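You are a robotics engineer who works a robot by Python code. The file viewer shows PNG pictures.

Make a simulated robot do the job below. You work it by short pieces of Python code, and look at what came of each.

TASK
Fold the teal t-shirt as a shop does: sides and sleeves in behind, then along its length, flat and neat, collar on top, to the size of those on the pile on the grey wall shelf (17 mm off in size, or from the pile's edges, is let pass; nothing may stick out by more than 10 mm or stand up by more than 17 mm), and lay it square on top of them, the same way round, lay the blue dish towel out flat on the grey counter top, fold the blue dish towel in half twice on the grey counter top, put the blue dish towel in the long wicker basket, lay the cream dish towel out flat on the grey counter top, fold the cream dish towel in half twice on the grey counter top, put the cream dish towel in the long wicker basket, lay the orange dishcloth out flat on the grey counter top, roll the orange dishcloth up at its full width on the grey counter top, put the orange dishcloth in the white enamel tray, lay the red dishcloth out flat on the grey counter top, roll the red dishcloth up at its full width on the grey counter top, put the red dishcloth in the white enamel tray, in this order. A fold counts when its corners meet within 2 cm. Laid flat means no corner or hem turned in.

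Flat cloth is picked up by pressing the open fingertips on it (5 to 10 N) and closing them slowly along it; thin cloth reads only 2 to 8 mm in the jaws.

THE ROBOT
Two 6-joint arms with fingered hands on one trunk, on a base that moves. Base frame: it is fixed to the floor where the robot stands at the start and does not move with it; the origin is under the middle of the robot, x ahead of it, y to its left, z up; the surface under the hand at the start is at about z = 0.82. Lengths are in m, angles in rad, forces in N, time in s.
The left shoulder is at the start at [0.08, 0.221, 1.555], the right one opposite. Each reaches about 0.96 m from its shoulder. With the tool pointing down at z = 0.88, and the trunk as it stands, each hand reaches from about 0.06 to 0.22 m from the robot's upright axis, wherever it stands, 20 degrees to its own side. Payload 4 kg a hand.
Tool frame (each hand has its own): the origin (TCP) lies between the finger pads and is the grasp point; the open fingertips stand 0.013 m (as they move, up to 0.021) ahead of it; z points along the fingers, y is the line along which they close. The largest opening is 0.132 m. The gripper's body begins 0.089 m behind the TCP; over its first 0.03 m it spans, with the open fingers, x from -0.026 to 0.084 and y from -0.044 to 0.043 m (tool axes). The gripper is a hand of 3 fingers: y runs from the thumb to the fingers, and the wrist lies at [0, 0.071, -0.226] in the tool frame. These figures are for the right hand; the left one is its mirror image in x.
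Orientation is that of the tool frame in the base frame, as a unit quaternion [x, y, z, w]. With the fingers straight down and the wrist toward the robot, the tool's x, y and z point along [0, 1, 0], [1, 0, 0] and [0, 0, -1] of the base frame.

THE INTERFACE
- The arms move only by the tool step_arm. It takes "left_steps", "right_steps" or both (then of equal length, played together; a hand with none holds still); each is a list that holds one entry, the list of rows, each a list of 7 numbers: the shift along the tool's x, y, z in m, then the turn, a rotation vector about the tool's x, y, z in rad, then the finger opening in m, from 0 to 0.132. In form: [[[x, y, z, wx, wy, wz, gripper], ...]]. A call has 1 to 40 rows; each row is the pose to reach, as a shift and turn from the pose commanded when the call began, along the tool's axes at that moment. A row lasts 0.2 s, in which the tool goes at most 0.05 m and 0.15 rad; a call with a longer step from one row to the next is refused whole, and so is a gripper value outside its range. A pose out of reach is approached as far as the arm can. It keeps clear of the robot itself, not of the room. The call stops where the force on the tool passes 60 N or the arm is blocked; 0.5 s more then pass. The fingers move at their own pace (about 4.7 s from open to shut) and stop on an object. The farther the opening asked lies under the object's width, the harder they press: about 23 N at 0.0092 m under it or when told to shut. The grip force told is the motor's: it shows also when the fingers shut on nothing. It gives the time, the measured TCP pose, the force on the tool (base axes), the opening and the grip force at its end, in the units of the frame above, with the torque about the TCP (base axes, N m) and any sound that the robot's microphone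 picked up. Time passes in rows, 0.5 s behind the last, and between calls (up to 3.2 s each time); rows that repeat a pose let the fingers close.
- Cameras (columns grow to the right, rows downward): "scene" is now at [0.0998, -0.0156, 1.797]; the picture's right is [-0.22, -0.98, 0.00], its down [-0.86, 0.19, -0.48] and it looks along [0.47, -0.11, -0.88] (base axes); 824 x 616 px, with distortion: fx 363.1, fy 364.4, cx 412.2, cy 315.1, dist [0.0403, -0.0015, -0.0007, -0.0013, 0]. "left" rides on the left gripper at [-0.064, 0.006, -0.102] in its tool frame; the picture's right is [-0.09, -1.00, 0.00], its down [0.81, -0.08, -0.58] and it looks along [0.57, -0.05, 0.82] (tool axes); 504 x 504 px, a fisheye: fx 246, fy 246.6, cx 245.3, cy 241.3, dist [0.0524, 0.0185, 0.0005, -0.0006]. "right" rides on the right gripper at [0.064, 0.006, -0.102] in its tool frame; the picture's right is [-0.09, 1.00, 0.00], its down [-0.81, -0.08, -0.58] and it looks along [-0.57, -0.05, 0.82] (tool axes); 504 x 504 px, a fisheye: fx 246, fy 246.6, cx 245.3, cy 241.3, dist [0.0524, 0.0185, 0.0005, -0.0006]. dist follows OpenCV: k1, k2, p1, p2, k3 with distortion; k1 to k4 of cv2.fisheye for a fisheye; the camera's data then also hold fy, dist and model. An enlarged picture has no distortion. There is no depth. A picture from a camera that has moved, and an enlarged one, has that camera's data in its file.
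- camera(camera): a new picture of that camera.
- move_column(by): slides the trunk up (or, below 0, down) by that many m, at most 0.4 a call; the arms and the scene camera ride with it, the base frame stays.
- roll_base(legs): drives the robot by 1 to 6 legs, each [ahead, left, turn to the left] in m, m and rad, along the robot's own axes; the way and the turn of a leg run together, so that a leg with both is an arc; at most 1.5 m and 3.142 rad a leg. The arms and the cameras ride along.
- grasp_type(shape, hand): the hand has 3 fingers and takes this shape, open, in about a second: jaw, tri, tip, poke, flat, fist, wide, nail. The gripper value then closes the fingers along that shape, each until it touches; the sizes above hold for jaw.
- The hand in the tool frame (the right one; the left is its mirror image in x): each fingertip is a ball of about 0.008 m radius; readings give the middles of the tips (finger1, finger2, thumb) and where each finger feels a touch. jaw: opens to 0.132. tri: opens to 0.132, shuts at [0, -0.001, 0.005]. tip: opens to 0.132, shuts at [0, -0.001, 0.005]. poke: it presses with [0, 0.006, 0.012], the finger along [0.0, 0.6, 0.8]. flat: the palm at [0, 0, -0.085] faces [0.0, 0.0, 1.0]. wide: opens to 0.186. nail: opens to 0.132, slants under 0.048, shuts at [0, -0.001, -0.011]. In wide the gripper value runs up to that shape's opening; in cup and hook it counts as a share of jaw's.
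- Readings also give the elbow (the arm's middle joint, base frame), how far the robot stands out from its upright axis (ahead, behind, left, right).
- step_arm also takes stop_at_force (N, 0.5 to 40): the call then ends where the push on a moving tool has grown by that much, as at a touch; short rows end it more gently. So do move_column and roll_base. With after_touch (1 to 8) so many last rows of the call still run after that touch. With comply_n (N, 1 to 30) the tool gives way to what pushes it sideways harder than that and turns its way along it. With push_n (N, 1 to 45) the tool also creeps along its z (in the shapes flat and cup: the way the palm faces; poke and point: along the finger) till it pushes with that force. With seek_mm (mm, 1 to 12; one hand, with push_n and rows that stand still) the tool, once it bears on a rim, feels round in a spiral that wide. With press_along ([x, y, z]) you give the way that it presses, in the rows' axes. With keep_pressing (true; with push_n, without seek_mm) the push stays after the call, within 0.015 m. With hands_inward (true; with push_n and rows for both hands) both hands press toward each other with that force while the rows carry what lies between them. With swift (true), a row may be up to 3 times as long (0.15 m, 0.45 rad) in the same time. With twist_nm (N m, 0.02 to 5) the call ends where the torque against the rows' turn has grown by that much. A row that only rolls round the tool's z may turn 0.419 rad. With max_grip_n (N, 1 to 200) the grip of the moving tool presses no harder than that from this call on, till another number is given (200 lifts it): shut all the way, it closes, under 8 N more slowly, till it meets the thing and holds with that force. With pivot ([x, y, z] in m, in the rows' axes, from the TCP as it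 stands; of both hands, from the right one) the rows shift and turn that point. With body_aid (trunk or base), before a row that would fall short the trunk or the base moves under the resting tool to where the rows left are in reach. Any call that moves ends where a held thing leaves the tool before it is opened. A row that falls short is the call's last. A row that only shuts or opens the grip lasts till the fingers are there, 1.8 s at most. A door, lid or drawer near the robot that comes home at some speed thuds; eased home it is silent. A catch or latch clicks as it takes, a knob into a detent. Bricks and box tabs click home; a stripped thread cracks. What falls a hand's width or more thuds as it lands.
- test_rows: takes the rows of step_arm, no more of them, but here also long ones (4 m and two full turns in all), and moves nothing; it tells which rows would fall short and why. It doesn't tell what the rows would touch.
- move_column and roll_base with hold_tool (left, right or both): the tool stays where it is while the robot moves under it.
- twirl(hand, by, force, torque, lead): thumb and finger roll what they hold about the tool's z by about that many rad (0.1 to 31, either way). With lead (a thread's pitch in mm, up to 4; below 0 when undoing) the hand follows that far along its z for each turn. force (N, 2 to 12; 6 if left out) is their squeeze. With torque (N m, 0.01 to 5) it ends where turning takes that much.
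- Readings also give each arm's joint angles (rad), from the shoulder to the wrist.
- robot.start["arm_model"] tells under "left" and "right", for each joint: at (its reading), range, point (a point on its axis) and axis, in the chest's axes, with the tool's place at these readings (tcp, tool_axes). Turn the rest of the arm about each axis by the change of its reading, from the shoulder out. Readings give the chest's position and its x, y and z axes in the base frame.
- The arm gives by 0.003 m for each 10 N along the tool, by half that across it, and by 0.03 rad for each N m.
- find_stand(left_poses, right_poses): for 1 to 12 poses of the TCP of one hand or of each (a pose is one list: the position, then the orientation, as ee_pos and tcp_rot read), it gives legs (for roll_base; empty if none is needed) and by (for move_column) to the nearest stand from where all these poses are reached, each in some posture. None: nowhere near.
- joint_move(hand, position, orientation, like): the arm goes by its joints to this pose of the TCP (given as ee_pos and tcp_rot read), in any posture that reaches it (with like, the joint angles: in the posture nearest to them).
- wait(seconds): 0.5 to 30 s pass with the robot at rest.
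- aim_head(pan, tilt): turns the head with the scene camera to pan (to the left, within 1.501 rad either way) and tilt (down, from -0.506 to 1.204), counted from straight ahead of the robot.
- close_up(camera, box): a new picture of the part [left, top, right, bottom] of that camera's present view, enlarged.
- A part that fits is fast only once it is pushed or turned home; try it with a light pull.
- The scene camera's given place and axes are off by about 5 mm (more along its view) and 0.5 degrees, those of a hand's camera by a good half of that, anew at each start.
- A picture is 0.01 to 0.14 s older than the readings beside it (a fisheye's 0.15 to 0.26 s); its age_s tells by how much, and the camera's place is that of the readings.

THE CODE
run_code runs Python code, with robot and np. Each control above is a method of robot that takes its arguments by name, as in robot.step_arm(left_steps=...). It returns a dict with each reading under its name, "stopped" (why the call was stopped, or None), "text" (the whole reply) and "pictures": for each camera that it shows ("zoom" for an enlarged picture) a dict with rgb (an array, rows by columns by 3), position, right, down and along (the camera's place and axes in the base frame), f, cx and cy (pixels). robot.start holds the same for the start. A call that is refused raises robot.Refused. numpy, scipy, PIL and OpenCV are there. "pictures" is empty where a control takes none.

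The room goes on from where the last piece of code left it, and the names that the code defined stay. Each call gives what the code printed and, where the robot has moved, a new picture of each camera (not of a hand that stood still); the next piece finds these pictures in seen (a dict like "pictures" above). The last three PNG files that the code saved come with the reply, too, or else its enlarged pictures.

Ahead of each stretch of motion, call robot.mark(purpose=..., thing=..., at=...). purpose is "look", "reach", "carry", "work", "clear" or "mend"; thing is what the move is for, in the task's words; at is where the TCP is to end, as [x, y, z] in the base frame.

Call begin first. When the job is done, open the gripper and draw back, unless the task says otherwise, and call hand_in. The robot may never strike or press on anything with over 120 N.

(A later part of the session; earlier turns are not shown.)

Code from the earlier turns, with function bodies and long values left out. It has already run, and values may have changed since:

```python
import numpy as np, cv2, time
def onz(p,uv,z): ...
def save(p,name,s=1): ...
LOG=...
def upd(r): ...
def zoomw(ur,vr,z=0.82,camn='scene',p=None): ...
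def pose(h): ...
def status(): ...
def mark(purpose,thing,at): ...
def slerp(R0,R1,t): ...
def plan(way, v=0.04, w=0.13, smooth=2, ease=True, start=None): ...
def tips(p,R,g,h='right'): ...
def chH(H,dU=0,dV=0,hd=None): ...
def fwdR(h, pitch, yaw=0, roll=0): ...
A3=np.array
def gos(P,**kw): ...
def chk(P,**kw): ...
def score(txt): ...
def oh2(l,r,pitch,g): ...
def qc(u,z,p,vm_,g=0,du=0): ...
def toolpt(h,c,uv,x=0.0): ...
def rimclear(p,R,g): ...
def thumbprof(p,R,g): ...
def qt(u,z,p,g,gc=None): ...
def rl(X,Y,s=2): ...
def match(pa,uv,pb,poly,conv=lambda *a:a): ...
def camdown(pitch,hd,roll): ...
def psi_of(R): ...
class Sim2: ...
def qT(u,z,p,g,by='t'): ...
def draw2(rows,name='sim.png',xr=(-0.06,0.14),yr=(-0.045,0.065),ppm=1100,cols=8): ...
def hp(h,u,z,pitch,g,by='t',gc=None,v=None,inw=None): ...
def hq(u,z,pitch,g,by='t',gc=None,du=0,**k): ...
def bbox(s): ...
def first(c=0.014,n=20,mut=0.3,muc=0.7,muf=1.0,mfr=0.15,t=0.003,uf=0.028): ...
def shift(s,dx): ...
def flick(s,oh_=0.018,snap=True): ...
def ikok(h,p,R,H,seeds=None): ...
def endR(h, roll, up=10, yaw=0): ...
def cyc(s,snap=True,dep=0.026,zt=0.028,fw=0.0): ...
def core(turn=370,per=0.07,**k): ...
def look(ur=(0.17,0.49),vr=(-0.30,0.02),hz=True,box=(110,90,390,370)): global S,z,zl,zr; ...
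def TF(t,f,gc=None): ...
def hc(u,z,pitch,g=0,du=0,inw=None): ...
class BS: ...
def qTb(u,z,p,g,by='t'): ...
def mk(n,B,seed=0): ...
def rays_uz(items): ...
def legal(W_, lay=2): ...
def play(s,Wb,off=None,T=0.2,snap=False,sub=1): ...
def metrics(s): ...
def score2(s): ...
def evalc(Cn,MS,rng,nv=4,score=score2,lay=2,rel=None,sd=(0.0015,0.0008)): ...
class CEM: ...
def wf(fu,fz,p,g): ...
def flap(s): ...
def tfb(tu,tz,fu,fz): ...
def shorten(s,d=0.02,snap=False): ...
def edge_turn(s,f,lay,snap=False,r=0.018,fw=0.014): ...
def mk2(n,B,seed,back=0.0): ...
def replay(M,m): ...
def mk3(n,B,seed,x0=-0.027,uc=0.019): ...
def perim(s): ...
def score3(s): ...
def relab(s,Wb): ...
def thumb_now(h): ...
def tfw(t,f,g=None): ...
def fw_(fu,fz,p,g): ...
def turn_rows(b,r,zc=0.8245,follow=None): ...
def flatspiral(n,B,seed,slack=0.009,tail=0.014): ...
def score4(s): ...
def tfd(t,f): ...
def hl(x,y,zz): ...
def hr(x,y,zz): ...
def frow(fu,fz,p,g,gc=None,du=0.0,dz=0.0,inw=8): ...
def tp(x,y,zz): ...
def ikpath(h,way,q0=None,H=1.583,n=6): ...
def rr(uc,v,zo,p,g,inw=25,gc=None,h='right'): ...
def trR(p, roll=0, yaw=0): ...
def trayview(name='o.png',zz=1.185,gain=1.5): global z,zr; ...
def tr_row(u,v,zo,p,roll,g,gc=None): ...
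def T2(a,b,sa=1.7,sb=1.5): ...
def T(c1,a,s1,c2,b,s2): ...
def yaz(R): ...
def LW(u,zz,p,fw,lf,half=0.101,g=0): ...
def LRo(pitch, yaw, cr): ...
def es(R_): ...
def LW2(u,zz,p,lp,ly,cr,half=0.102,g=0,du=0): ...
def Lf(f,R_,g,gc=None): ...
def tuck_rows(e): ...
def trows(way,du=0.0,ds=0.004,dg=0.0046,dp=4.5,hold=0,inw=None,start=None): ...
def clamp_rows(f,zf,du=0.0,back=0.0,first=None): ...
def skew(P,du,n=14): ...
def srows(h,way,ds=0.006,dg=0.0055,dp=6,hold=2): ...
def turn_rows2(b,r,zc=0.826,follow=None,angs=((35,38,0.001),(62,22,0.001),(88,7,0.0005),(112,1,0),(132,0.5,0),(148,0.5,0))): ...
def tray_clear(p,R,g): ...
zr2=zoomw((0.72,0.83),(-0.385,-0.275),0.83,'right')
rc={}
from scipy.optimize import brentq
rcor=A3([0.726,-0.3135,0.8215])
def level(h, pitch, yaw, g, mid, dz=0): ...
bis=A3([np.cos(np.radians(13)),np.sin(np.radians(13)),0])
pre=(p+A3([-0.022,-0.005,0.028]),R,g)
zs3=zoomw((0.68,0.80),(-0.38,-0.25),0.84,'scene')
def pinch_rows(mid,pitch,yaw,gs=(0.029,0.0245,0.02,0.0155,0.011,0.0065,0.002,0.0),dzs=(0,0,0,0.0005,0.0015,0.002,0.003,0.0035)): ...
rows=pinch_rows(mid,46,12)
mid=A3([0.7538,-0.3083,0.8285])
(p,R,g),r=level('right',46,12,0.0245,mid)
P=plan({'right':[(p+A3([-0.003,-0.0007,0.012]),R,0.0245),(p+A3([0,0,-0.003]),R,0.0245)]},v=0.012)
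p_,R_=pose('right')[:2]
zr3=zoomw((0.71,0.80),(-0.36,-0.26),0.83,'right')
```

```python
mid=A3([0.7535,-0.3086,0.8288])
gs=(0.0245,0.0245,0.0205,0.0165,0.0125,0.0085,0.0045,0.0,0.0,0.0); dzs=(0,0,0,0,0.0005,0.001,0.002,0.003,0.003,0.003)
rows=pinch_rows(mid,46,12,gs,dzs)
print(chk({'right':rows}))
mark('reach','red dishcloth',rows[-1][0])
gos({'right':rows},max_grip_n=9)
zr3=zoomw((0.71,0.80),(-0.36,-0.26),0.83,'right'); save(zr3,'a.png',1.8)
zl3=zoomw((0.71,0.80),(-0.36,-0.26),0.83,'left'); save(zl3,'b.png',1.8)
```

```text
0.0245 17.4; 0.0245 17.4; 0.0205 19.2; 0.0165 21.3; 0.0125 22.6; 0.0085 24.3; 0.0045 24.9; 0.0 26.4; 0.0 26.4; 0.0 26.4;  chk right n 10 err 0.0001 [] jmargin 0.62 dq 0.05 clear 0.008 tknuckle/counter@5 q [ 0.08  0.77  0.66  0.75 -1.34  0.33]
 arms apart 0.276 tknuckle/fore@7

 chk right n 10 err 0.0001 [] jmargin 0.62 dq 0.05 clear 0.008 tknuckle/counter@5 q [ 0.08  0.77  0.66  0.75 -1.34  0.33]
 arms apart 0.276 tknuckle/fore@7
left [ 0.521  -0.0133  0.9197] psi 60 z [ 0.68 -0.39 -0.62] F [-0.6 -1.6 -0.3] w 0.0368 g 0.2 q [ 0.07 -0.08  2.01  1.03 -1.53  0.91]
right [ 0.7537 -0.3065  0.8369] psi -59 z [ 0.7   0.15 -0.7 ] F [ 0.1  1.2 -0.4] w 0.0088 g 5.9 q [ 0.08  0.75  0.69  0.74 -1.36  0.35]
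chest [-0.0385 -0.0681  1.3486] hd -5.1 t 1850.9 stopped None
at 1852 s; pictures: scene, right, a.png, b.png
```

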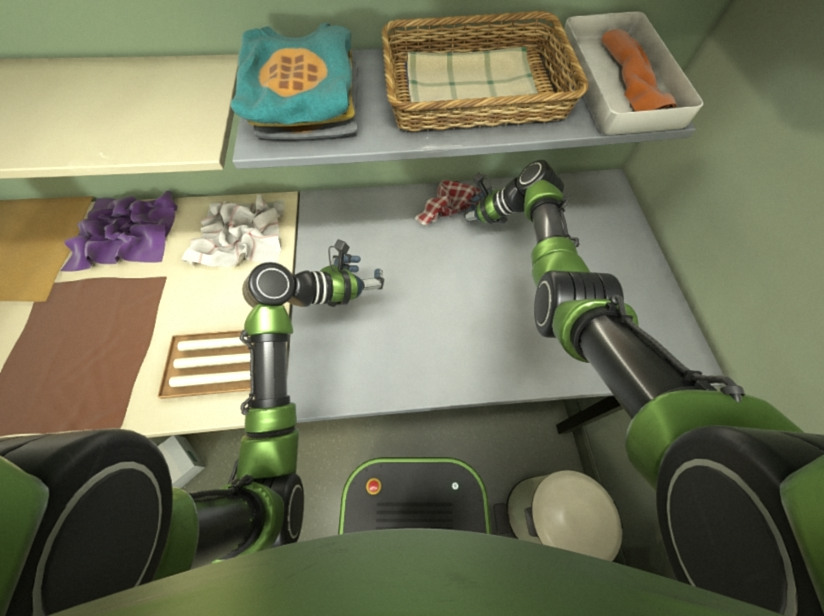

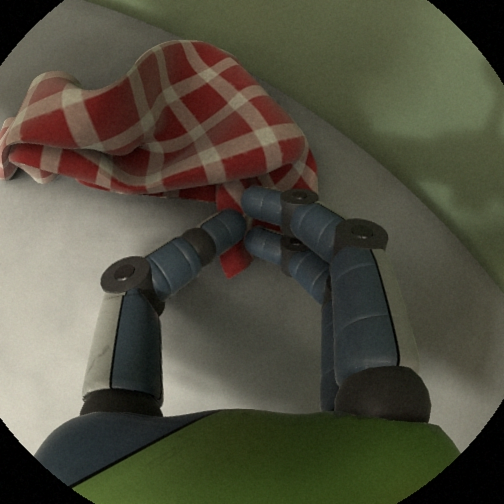

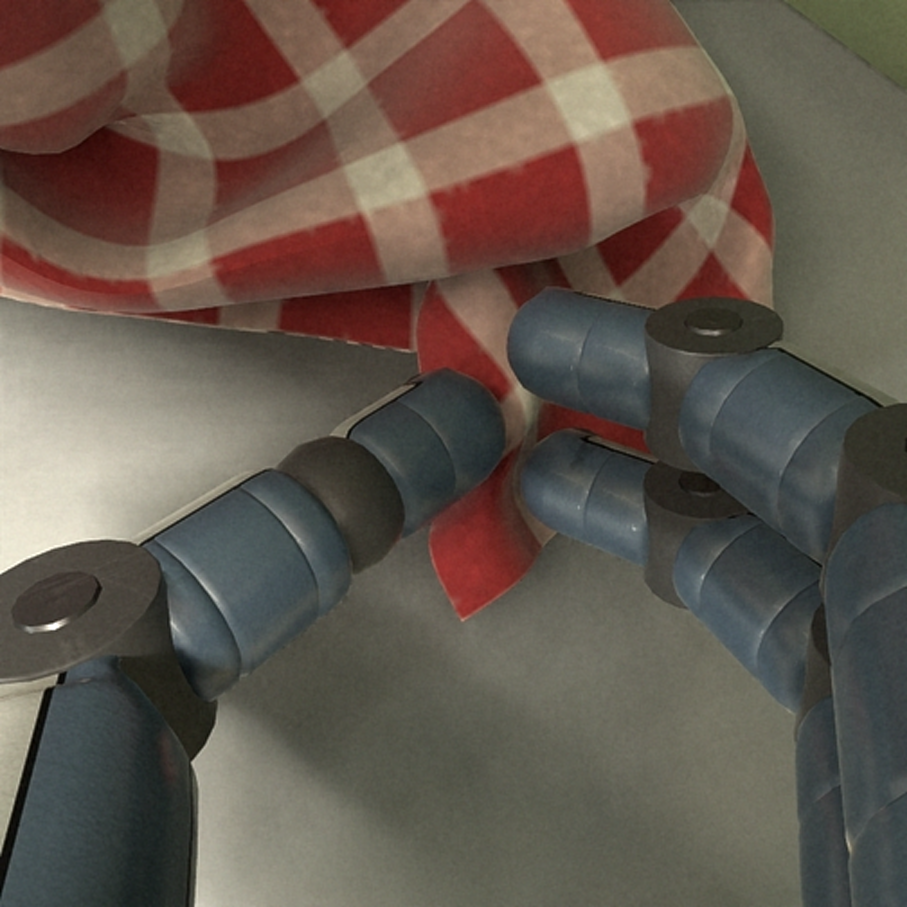

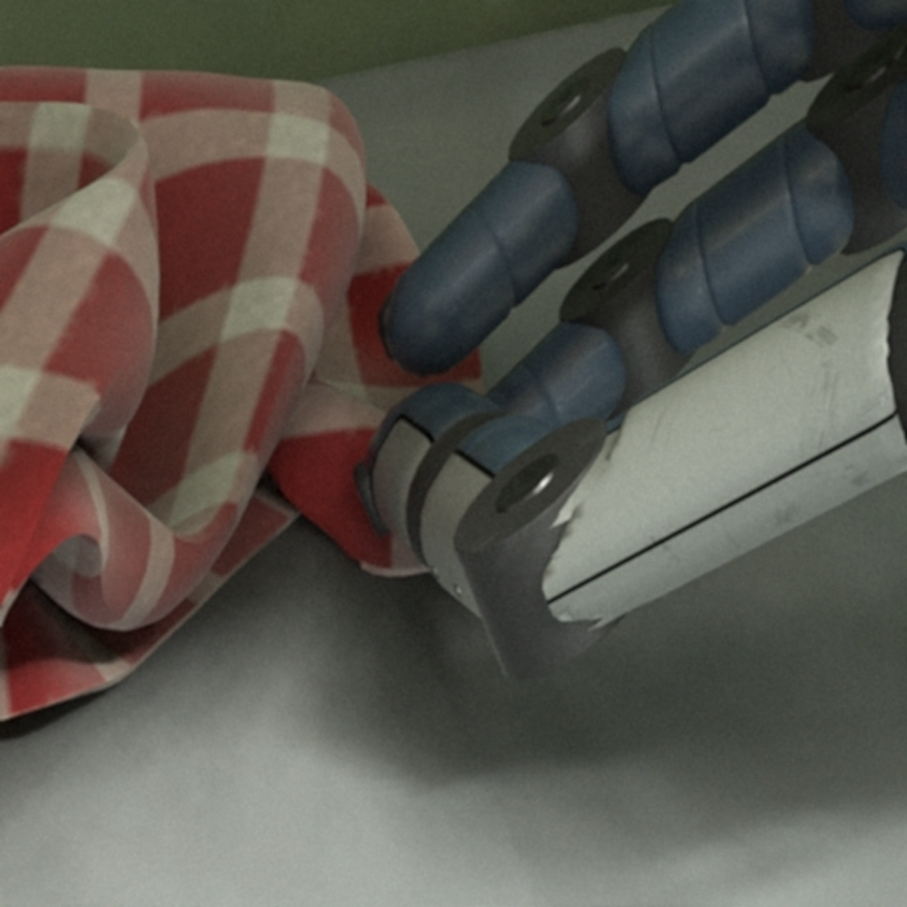

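```python
Rn=pose('right')[1]
Rr=fwdR('right',52,28,10)
wr=[(A3([0.748,-0.306,0.862]),Rn,0.0),(A3([0.68,-0.275,0.935]),slerp(Rn,Rr,0.3),0.0),(A3([0.57,-0.21,0.99]),slerp(Rn,Rr,0.7),0.0),(A3([0.485,-0.15,1.0]),Rr,0.0)]
pl,Rl=pose('left')[:2]; Rl2=fwdR('left',70,27); pl2=A3([0.42,0.06,0.966])
wl=[(pl+(pl2-pl)*s,slerp(Rl,Rl2,s),0.0368+(0.027-0.0368)*s) for s in (0.1,0.45,0.8,1.0)]
P=plan({'right':wr,'left':wl},v=0.025)
print(chk(P))
print(chk({'right':[(wr[-1][0]+A3([0,0,0.235]),Rr,0.0)],'left':[wl[-1]]},ch=chH(1.583)))
```

```text
chk right n 17 err 0.0001 [] jmargin 0.20 dq 0.16 clear -0.019 wrist/shelf@5 q [-0.1   0.04  2.17  0.97 -1.76  1.01]
 chk left n 17 err 0.0001 [] jmargin 0.31 dq 0.03 clear 0.096 fknuckle/counter@0 q [ 0.43 -0.43  2.26  1.31 -1.61  0.49]
 arms apart 0.133 tknuckle/tknuckle@16

 chk right n 1 err 0.0000 [] jmargin 0.25 dq 1.48 clear 0.093 fknuckle/basket@0 q [-0.1   0.04  2.17  0.97 -1.76  1.01]
 chk left n 1 err 0.0000 [] jmargin 0.57 dq 1.07 clear 0.122 fknuckle/candles@0 q [ 0.43 -0.31  1.47  1.34 -1.44 -0.16]
 arms apart 0.261 cam/tknuckle@0
at 1852 s; pictures: none, as the robot has not moved
```

```python
wr=[(A3([0.742,-0.305,0.86]),Rn,0.0),(A3([0.66,-0.27,0.888]),slerp(Rn,Rr,0.3),0.0),(A3([0.56,-0.205,0.95]),slerp(Rn,Rr,0.7),0.0),(A3([0.485,-0.15,1.0]),Rr,0.0)]
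P=plan({'right':wr,'left':wl},v=0.022)
s=chk(P); print(s)
import re
if min(float(x) for x in re.findall(r'clear (-?[\d.]+)',s))>0.005:
    mark('carry','red dishcloth',wr[-1][0])
    gos(P)
```

```text
chk right n 19 err 0.0000 [] jmargin 0.25 dq 0.15 clear 0.013 tknuckle/counter@0 q [-0.1   0.04  2.17  0.97 -1.76  1.01]
 chk left n 19 err 0.0001 [] jmargin 0.31 dq 0.03 clear 0.096 fknuckle/counter@0 q [ 0.43 -0.43  2.26  1.31 -1.61  0.49]
 arms apart 0.133 tknuckle/tknuckle@18

 chk right n 19 err 0.0000 [] jmargin 0.25 dq 0.15 clear 0.013 tknuckle/counter@0 q [-0.1   0.04  2.17  0.97 -1.76  1.01]
 chk left n 19 err 0.0001 [] jmargin 0.31 dq 0.03 clear 0.096 fknuckle/counter@0 q [ 0.43 -0.43  2.26  1.31 -1.61  0.49]
 arms apart 0.133 tknuckle/tknuckle@18
left hand would fall short: row 17, 18, 19 (row 17: the arm would meet the robot's body; short by 0.007 m and 0.017 rad; the last pose is in reach with the trunk moved by -0.05 m; with body_aid the robot looks for a place from which the rows are in reach)
left fingertips at the last pose, as now bent (base frame): [[0.398, 0.205
NOT RUN
at 1852 s; pictures: scene
```

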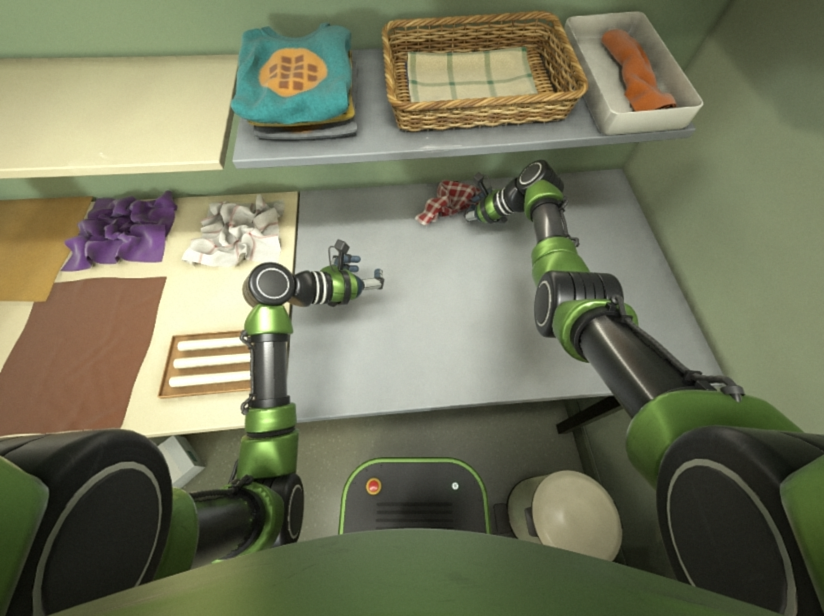

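```python
Rl2=fwdR('left',68,36); pl2=A3([0.44,0.04,0.966])
wl=[(pl+(pl2-pl)*s,slerp(Rl,Rl2,s),0.0368+(0.027-0.0368)*s) for s in (0.1,0.45,0.8,1.0)]
P=plan({'right':wr,'left':wl},v=0.022)
mark('carry','red dishcloth',wr[-1][0])
gos(P)
```

```text
chk right n 19 err 0.0000 [] jmargin 0.25 dq 0.15 clear 0.013 tknuckle/counter@0 q [-0.1   0.04  2.17  0.97 -1.76  1.01]
 chk left n 19 err 0.0001 [] jmargin 0.28 dq 0.03 clear 0.096 fknuckle/counter@0 q [ 0.37 -0.29  2.18  1.32 -1.73  0.54]
 arms apart 0.116 tknuckle/tknuckle@18
STOPPED: stopped in row 4 (right hand): the held thing left the tool; the commanded pose is now the measured one
left [ 0.5061 -0.0035  0.9282] psi 59 z [ 0.7  -0.42 -0.58] F [-0.7 -1.7  0.3] w 0.0338 g 0.0 q [ 0.11 -0.12  2.06  1.08 -1.55  0.84]
right [ 0.7215 -0.2957  0.867 ] psi -59 z [ 0.7   0.16 -0.7 ] F [ 0.   1.  -0.9] w 0.0 g 3.2 q [ 0.07  0.6   1.05  0.74 -1.51  0.48]
chest [-0.039  -0.068   1.3486] hd -5.1 t 1853.2 stopped stopped in row 4 (right hand): the held thing left the tool; the commanded pose is now the measured one
at 1853 s; pictures: scene, right, left
```

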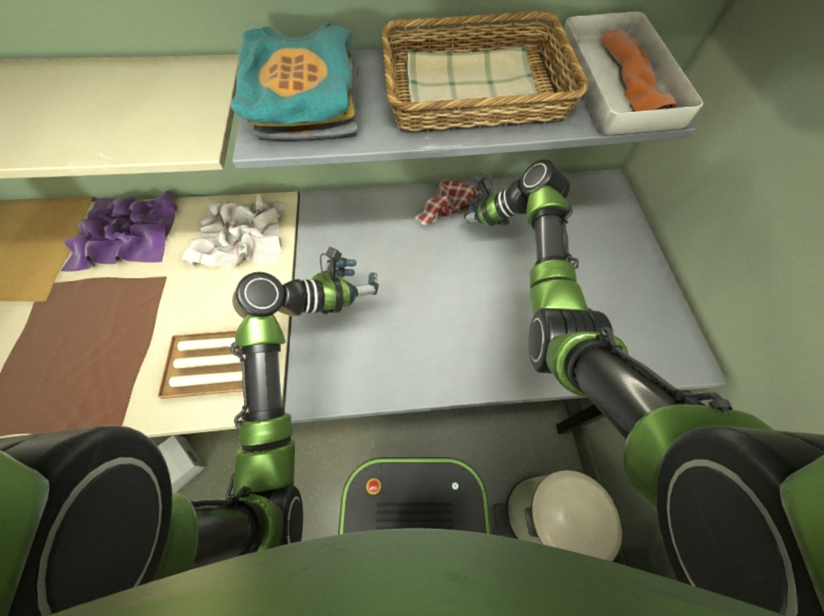

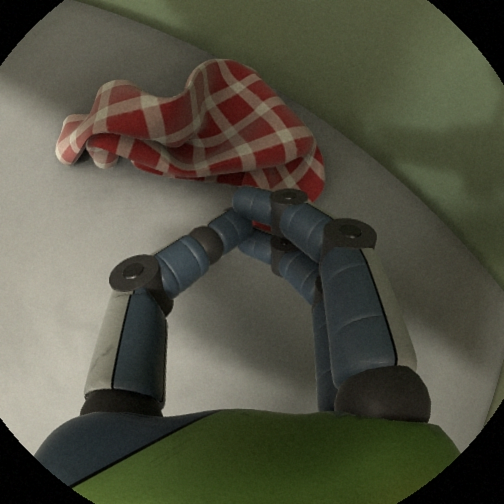

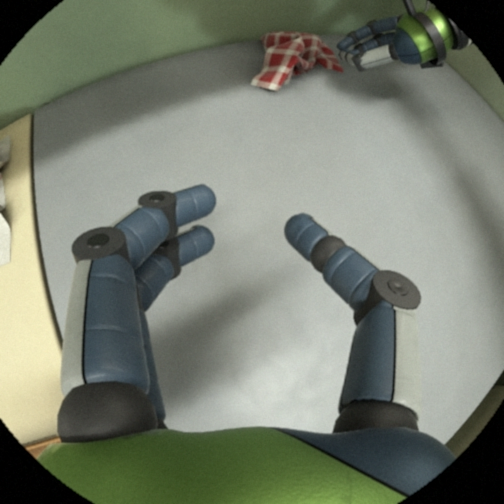

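```python
zl3=zoomw((0.70,0.82),(-0.37,-0.25),0.83,'left'); save(zl3,'a.png',1.8)
zr3=zoomw((0.70,0.84),(-0.37,-0.23),0.83,'right'); save(zr3,'b.png',1.8)
zs3=zoomw((0.70,0.84),(-0.37,-0.23),0.83,'scene'); save(zs3,'c.png',1.3)
```

```text
at 1853 s; pictures: a.png, b.png, c.png
```

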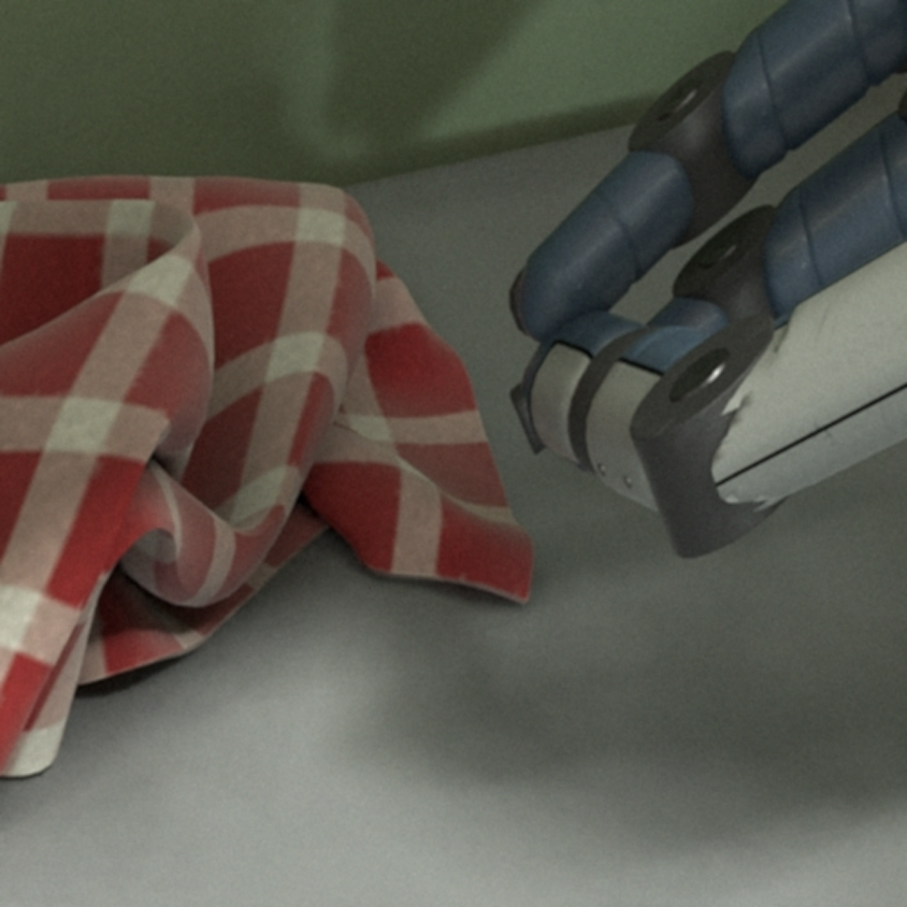

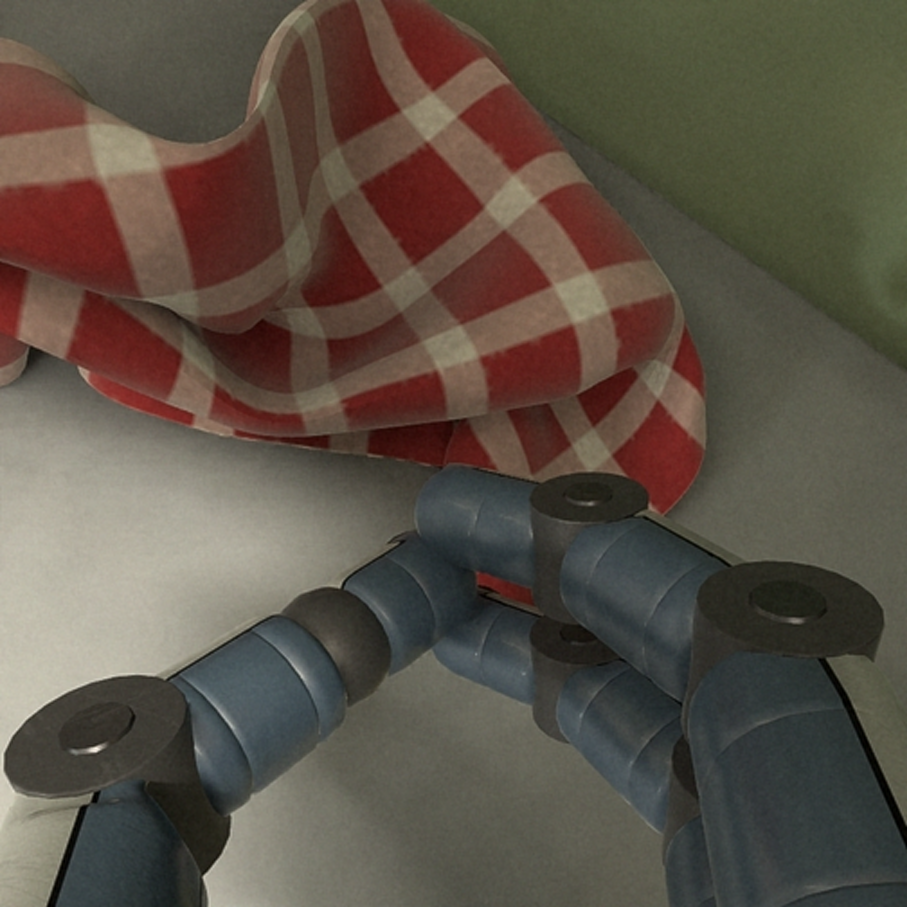

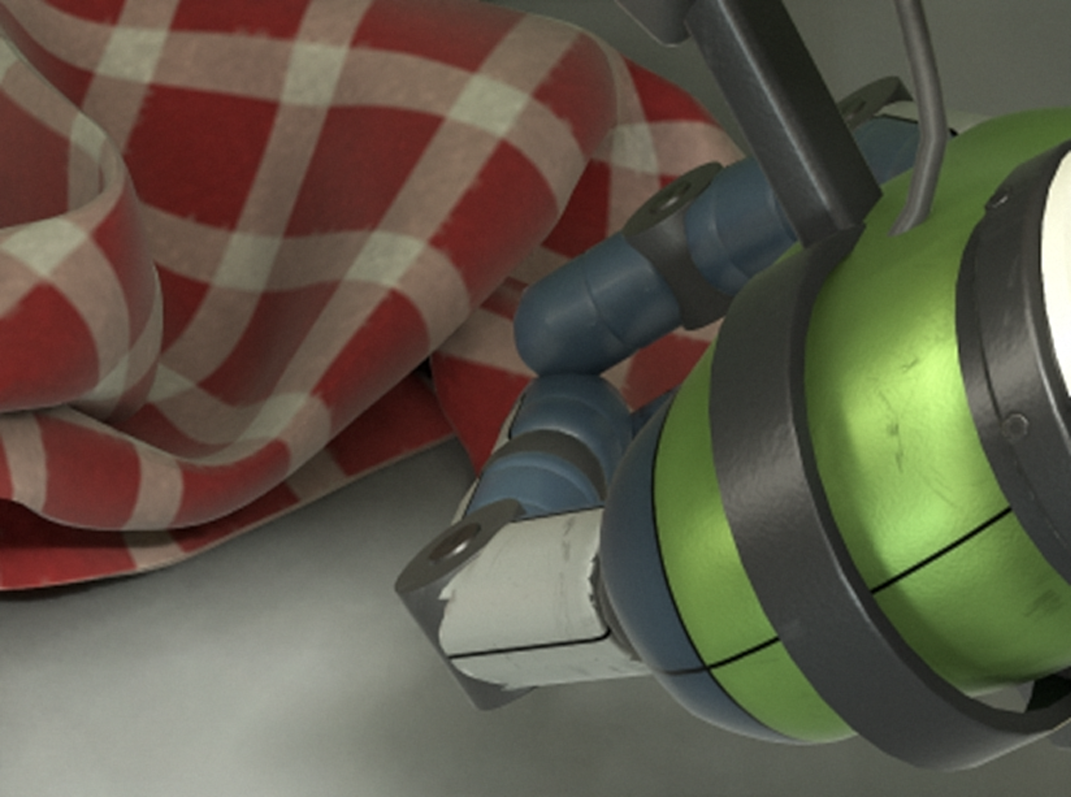

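```python
print(onz(zl3,(527/1.8,600/1.8),0.822),onz(zl3,(380/1.8,573/1.8),0.823),onz(zl3,(437/1.8,577/1.8),0.824),onz(zl3,(516/1.8,522/1.8),0.825),onz(zl3,(485/1.8,440/1.8),0.825))
mid=A3([0.760,-0.3065,0.8285])
(p,R,g),r=level('right',46,12,0.042,mid); print(r)
pre=(p+A3([-0.017,-0.004,0.022]),R,g)
p0,R0=pose('right')[:2]
rows=[(p0+(pre[0]-p0)*s,slerp(R0,R,s),gg) for s,gg in zip(np.linspace(0.12,1,7),(0.014,0.018,0.023,0.028,0.033,0.038,0.042))]
mark('mend','red dishcloth',p)
gos({'right':rows})
zr3=zoomw((0.71,0.81),(-0.36,-0.26),0.83,'right'); save(zr3,'a.png',1.8)
```

```text
[ 0.7266 -0.3186  0.822 ] [ 0.7432 -0.2921  0.823 ] [ 0.7367 -0.3014  0.824 ] [ 0.7439 -0.3268  0.825 ] [ 0.7684 -0.3369  0.825 ]
12.415581896044737
 chk right n 7 err 0.0000 [] jmargin 0.52 dq 0.05 clear 0.036 tknuckle/counter@6 q [ 0.1   0.67  0.85  0.88 -1.37  0.55]
 arms apart 0.275 tknuckle/palm@0
left [ 0.5062 -0.0036  0.928 ] psi 59 z [ 0.7  -0.42 -0.58] F [-0.8 -1.9  0.1] w 0.0338 g 0.1 q [ 0.11 -0.12  2.06  1.07 -1.55  0.84]
right [ 0.7437 -0.3096  0.8576] psi -69 z [ 0.7   0.15 -0.7 ] F [-0.9  0.8 -0.1] w 0.0427 g 0.1 q [ 0.1   0.66  0.88  0.88 -1.38  0.56]
chest [-0.0387 -0.0682  1.3486] hd -5.1 t 1855.2 stopped None
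at 1855 s; pictures: scene, right, a.png
```

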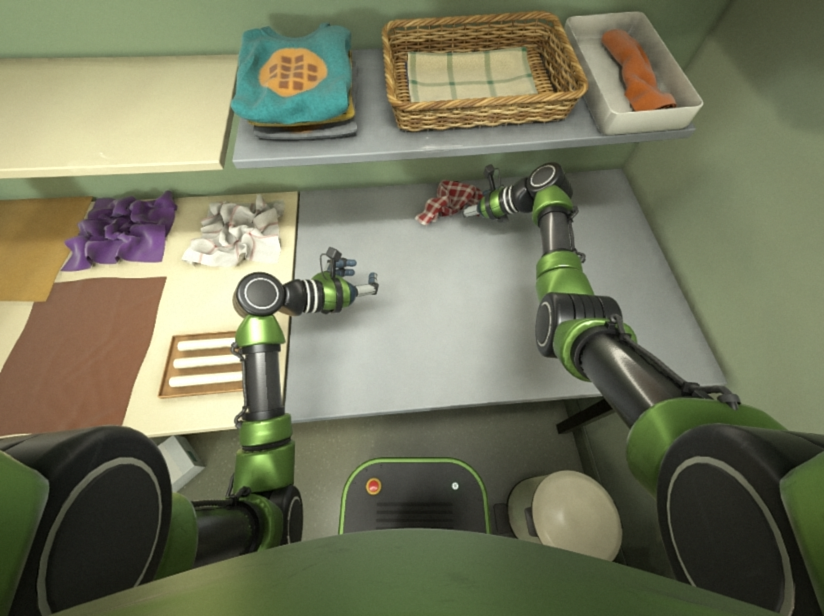

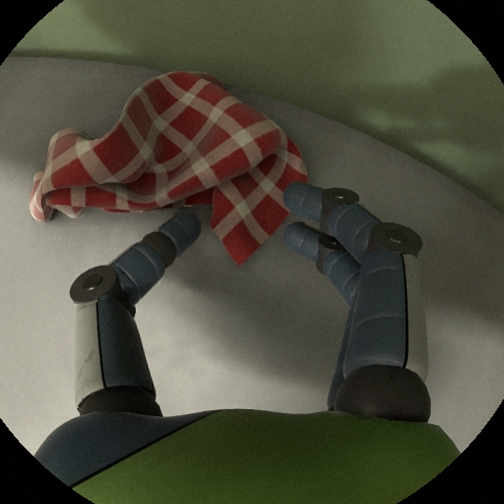

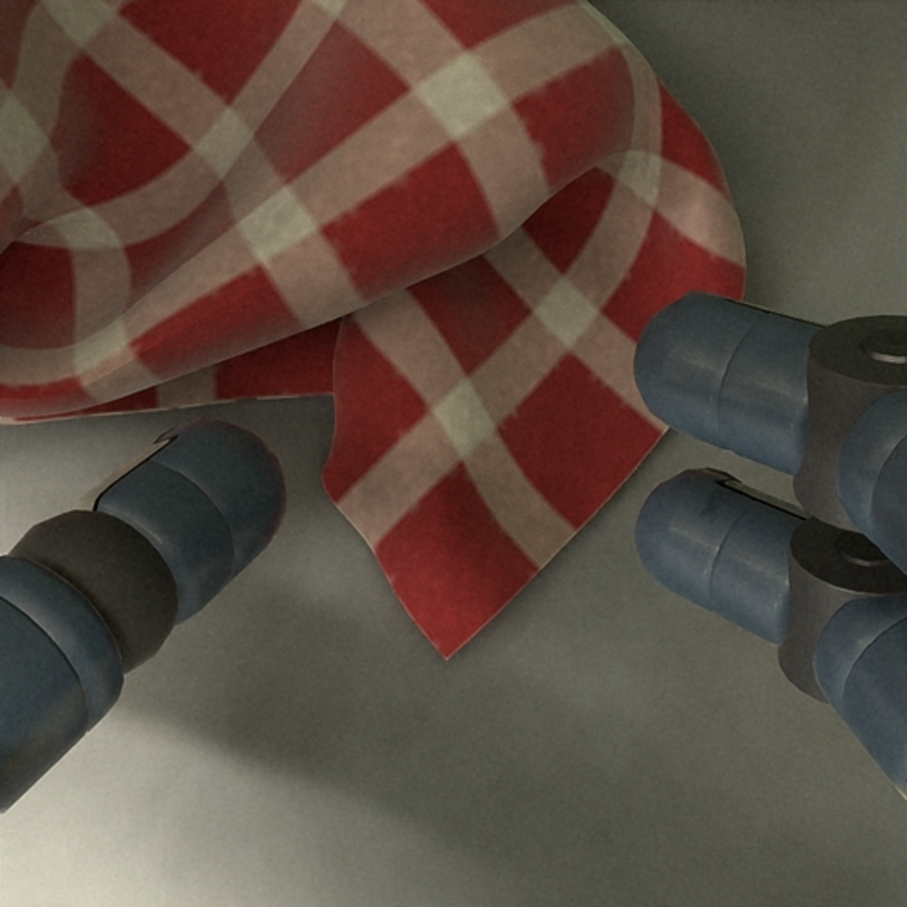

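```python
zl3=zoomw((0.70,0.82),(-0.37,-0.25),0.83,'left'); save(zl3,'a.png',1.8)
for n,uv,zz in [('c',(447,659),0.822),('l1',(375,549),0.824),('l3',(323,478),0.823),('l4',(333,395),0.826),('r1',(541,568),0.823),('r2',(577,529),0.823),('r3',(668,428),0.824),('w',(463,420),0.832),('w2',(565,312),0.824),('lip',(440,278),0.848),('low',(250,398),0.823)]:
    print(n,onz(zr3,(uv[0]/1.8,uv[1]/1.8),zz))
T(zr3,(463,460),1.8,zl3,(432,487),1.8)
```

```text
c [ 0.7279 -0.314   0.822 ]
l1 [ 0.7399 -0.2991  0.824 ]
l3 [ 0.748  -0.2884  0.823 ]
l4 [ 0.7597 -0.2862  0.826 ]
r1 [ 0.745  -0.3233  0.823 ]
r2 [ 0.7524 -0.3269  0.823 ]
r3 [ 0.7717 -0.3359  0.824 ]
w [ 0.7602 -0.3057  0.832 ]
w2 [ 0.7847 -0.3155  0.824 ]
lip [ 0.7723 -0.2975  0.848 ]
low [ 0.7563 -0.2742  0.823 ]
[ 0.7546 -0.3078  0.8297] 0.0024
at 1855 s; pictures: a.png
```

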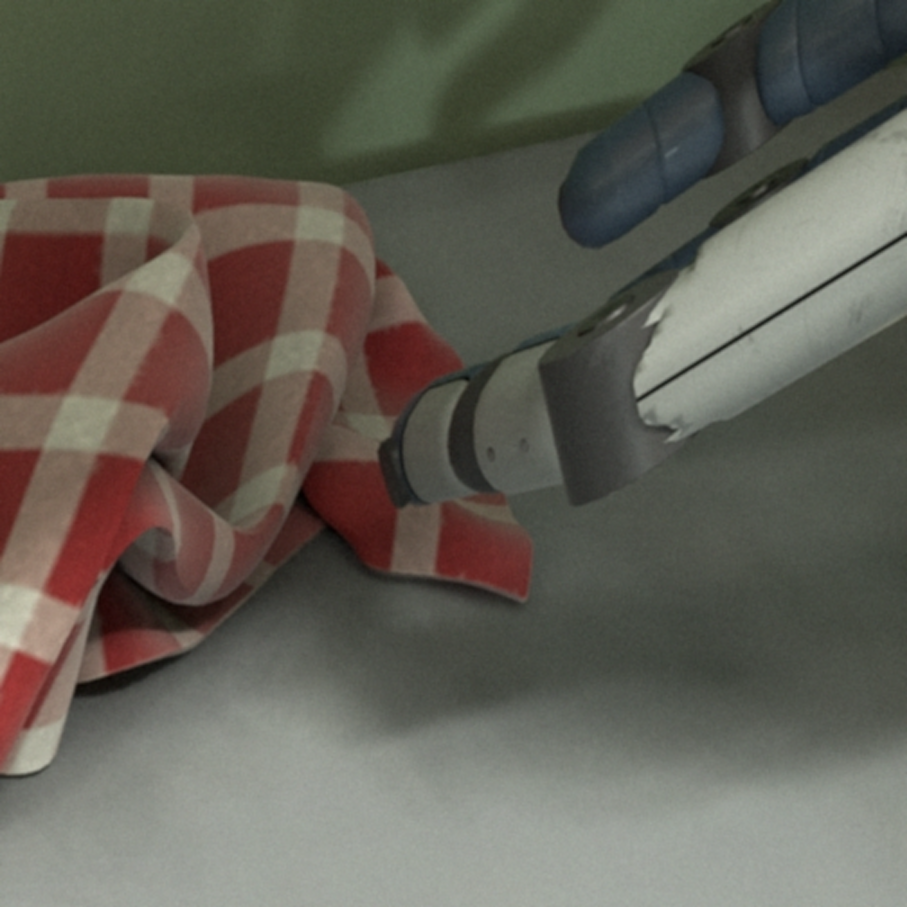

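```python
mid=A3([0.7585,-0.3042,0.8274])
(p,R,g),r=level('right',46,12,0.039,mid)
p0,R0=pose('right')[:2]
rows=[(p0+(p+A3([-0.002,0,0.009])-p0)*0.5,slerp(R0,R,0.5),0.039),(p+A3([-0.002,0,0.009]),R,0.039),(p+A3([0,0,0.003]),R,0.039),(p,R,0.039),(p,R,0.039)]
gs=(0.035,0.031,0.027,0.023,0.019,0.015,0.011,0.007,0.003,0.0,0.0,0.0)
for g in gs:
    w,r=level('right',46,12,max(g,0.009),mid); rows.append((w[0],w[1],g))
print(chk({'right':rows}))
gos({'right':rows},max_grip_n=9)
zr3=zoomw((0.71,0.81),(-0.36,-0.26),0.83,'right'); save(zr3,'a.png',1.8)
zl3=zoomw((0.71,0.80),(-0.36,-0.26),0.83,'left'); save(zl3,'b.png',1.8)
```

```text
chk right n 17 err 0.0001 [] jmargin 0.54 dq 0.11 clear 0.005 tknuckle/counter@12 q [ 0.07  0.8   0.58  0.75 -1.31  0.3 ]
 arms apart 0.285 tknuckle/fore@12

 chk right n 17 err 0.0001 [] jmargin 0.54 dq 0.11 clear 0.005 tknuckle/counter@12 q [ 0.07  0.8   0.58  0.75 -1.31  0.3 ]
 arms apart 0.285 tknuckle/fore@12
left [ 0.5059 -0.0037  0.9281] psi 59 z [ 0.7  -0.42 -0.58] F [-1.2 -1.8  0. ] w 0.0338 g 0.0 q [ 0.11 -0.12  2.06  1.07 -1.55  0.84]
right [ 0.7596 -0.3037  0.8367] psi -59 z [ 0.71  0.14 -0.69] F [ 0.2 -0.1  4.6] w 0.0051 g 9.3 q [ 0.07  0.78  0.64  0.75 -1.33  0.32]
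chest [-0.0394 -0.0682  1.3486] hd -5.1 t 1859.3 stopped None
at 1859 s; pictures: scene, right, a.png, b.png
```

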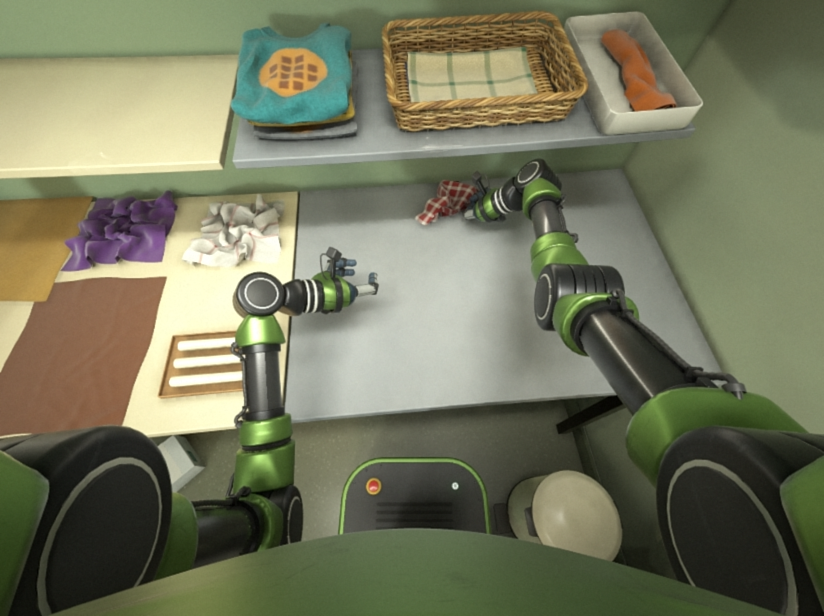

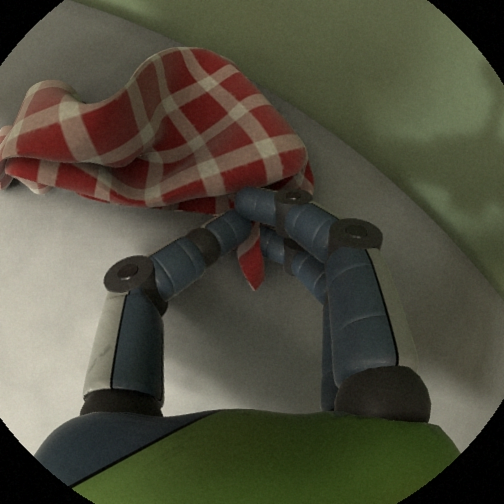

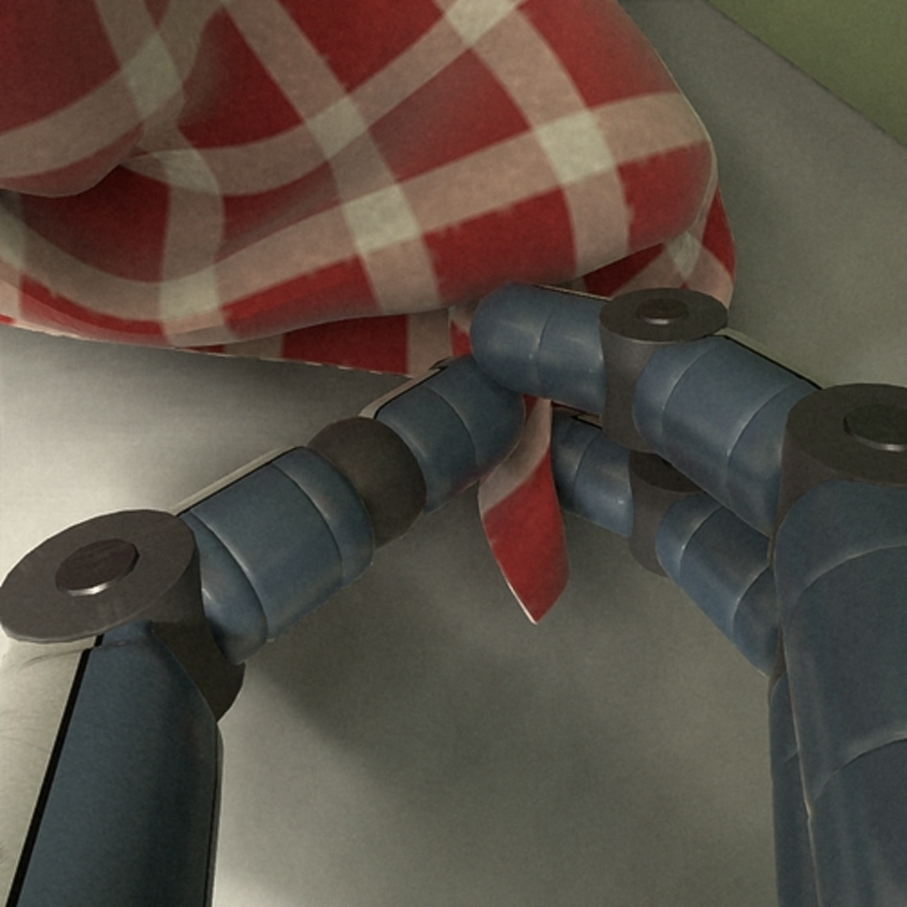

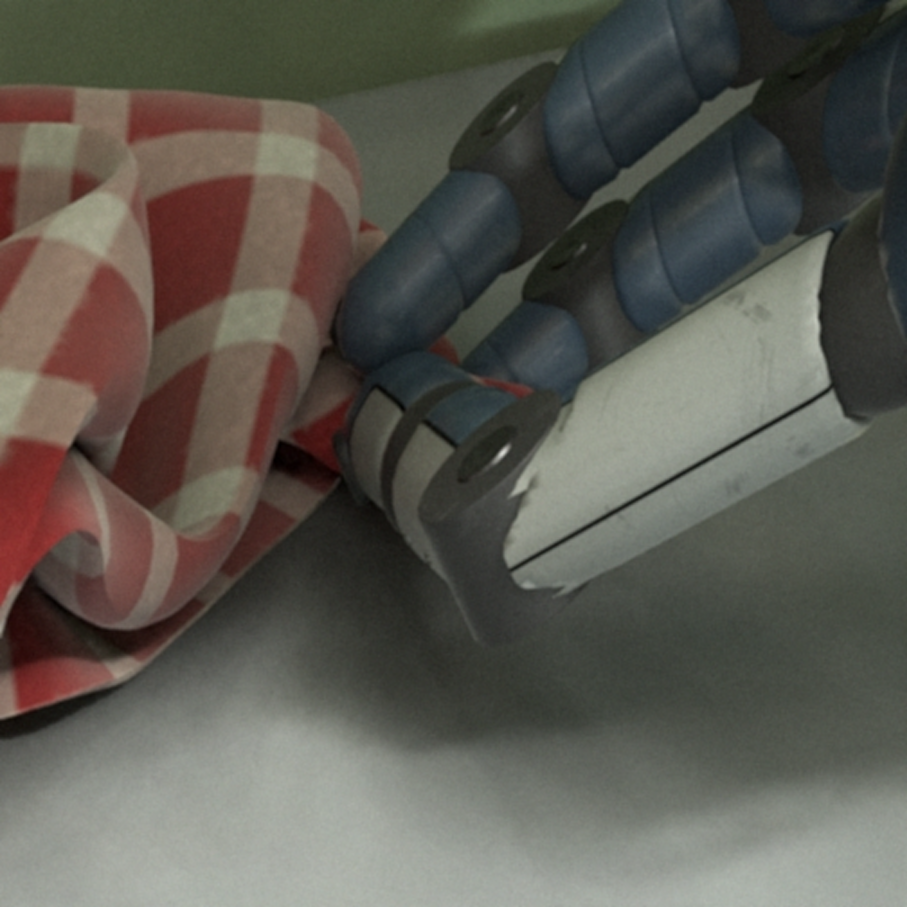

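```python
p0,Rn=pose('right')[:2]
wr=[(A3([0.745,-0.302,0.858]),Rn,0.0),(A3([0.66,-0.27,0.888]),slerp(Rn,Rr,0.3),0.0),(A3([0.56,-0.205,0.95]),slerp(Rn,Rr,0.7),0.0),(A3([0.485,-0.15,1.0]),Rr,0.0)]
pl,Rl=pose('left')[:2]
wl=[(pl+(pl2-pl)*s,slerp(Rl,Rl2,s),0.0338+(0.027-0.0338)*s) for s in (0.1,0.45,0.8,1.0)]
P=plan({'right':wr,'left':wl},v=0.018)
P['right']=[(p0+A3([-0.001,0,0.002]),Rn,0.0)]+P['right']; P['left']=[P['left'][0]]+P['left']
mark('carry','red dishcloth',wr[-1][0])
gos(P)
```

```text
chk right n 24 err 0.0001 [] jmargin 0.25 dq 0.14 clear 0.009 tknuckle/counter@0 q [-0.1   0.04  2.17  0.97 -1.76  1.01]
 chk left n 24 err 0.0001 [] jmargin 0.28 dq 0.02 clear 0.103 fknuckle/counter@0 q [ 0.37 -0.29  2.18  1.32 -1.73  0.54]
 arms apart 0.116 tknuckle/tknuckle@23
left [0.44   0.0402 0.9656] psi 54 z [ 0.75 -0.55 -0.38] F [-0.9 -1.5 -0.6] w 0.0261 g 0.2 q [ 0.38 -0.29  2.18  1.32 -1.74  0.55]
right [ 0.4848 -0.1481  0.9988] psi -56 z [ 0.69  0.37 -0.62] F [0.8 0.9 0.2] w 0.0027 g 4.0 q [-0.11  0.04  2.17  0.96 -1.76  1.01]
chest [-0.0404 -0.0678  1.3486] hd -5.1 t 1864.6 stopped None
at 1865 s; pictures: scene, right, left
```

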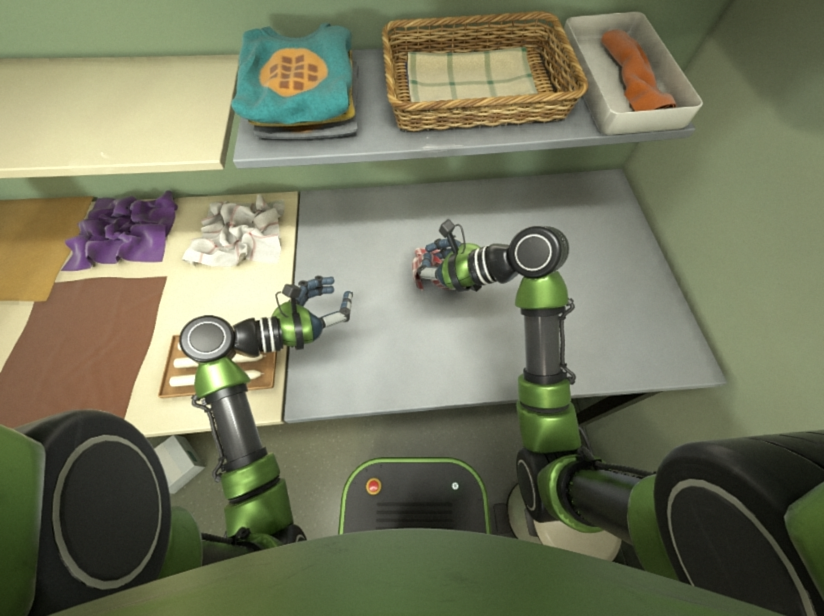

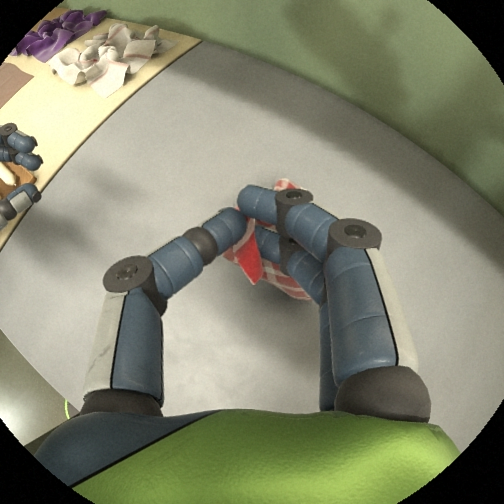

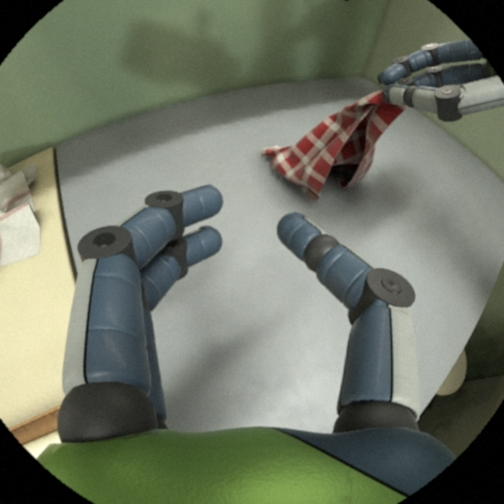

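```python
mark('carry','red dishcloth',A3([0.485,-0.148,1.233]))
upd(robot.move_column(by=0.234,hold_tool='left'))
status()
zl=zoomw((0.40,0.58),(-0.28,-0.02),1.05,'left'); save(zl,'a.png',1.8)
```

```text
left [0.4403 0.0408 0.9654] psi 54 z [ 0.75 -0.55 -0.38] F [-0.9 -1.8 -0.4] w 0.0261 g 0.1 q [ 0.38 -0.21  1.42  1.27 -1.55 -0.12]
right [ 0.4848 -0.1479  1.2322] psi -56 z [ 0.69  0.37 -0.62] F [-0.2  0.8 -0.2] w 0.0027 g 4.0 q [-0.11  0.03  2.17  0.96 -1.76  1.01]
chest [-0.0399 -0.0676  1.5824] hd -5.1 t 1868.7 stopped None
at 1869 s; pictures: scene, right, a.png
```

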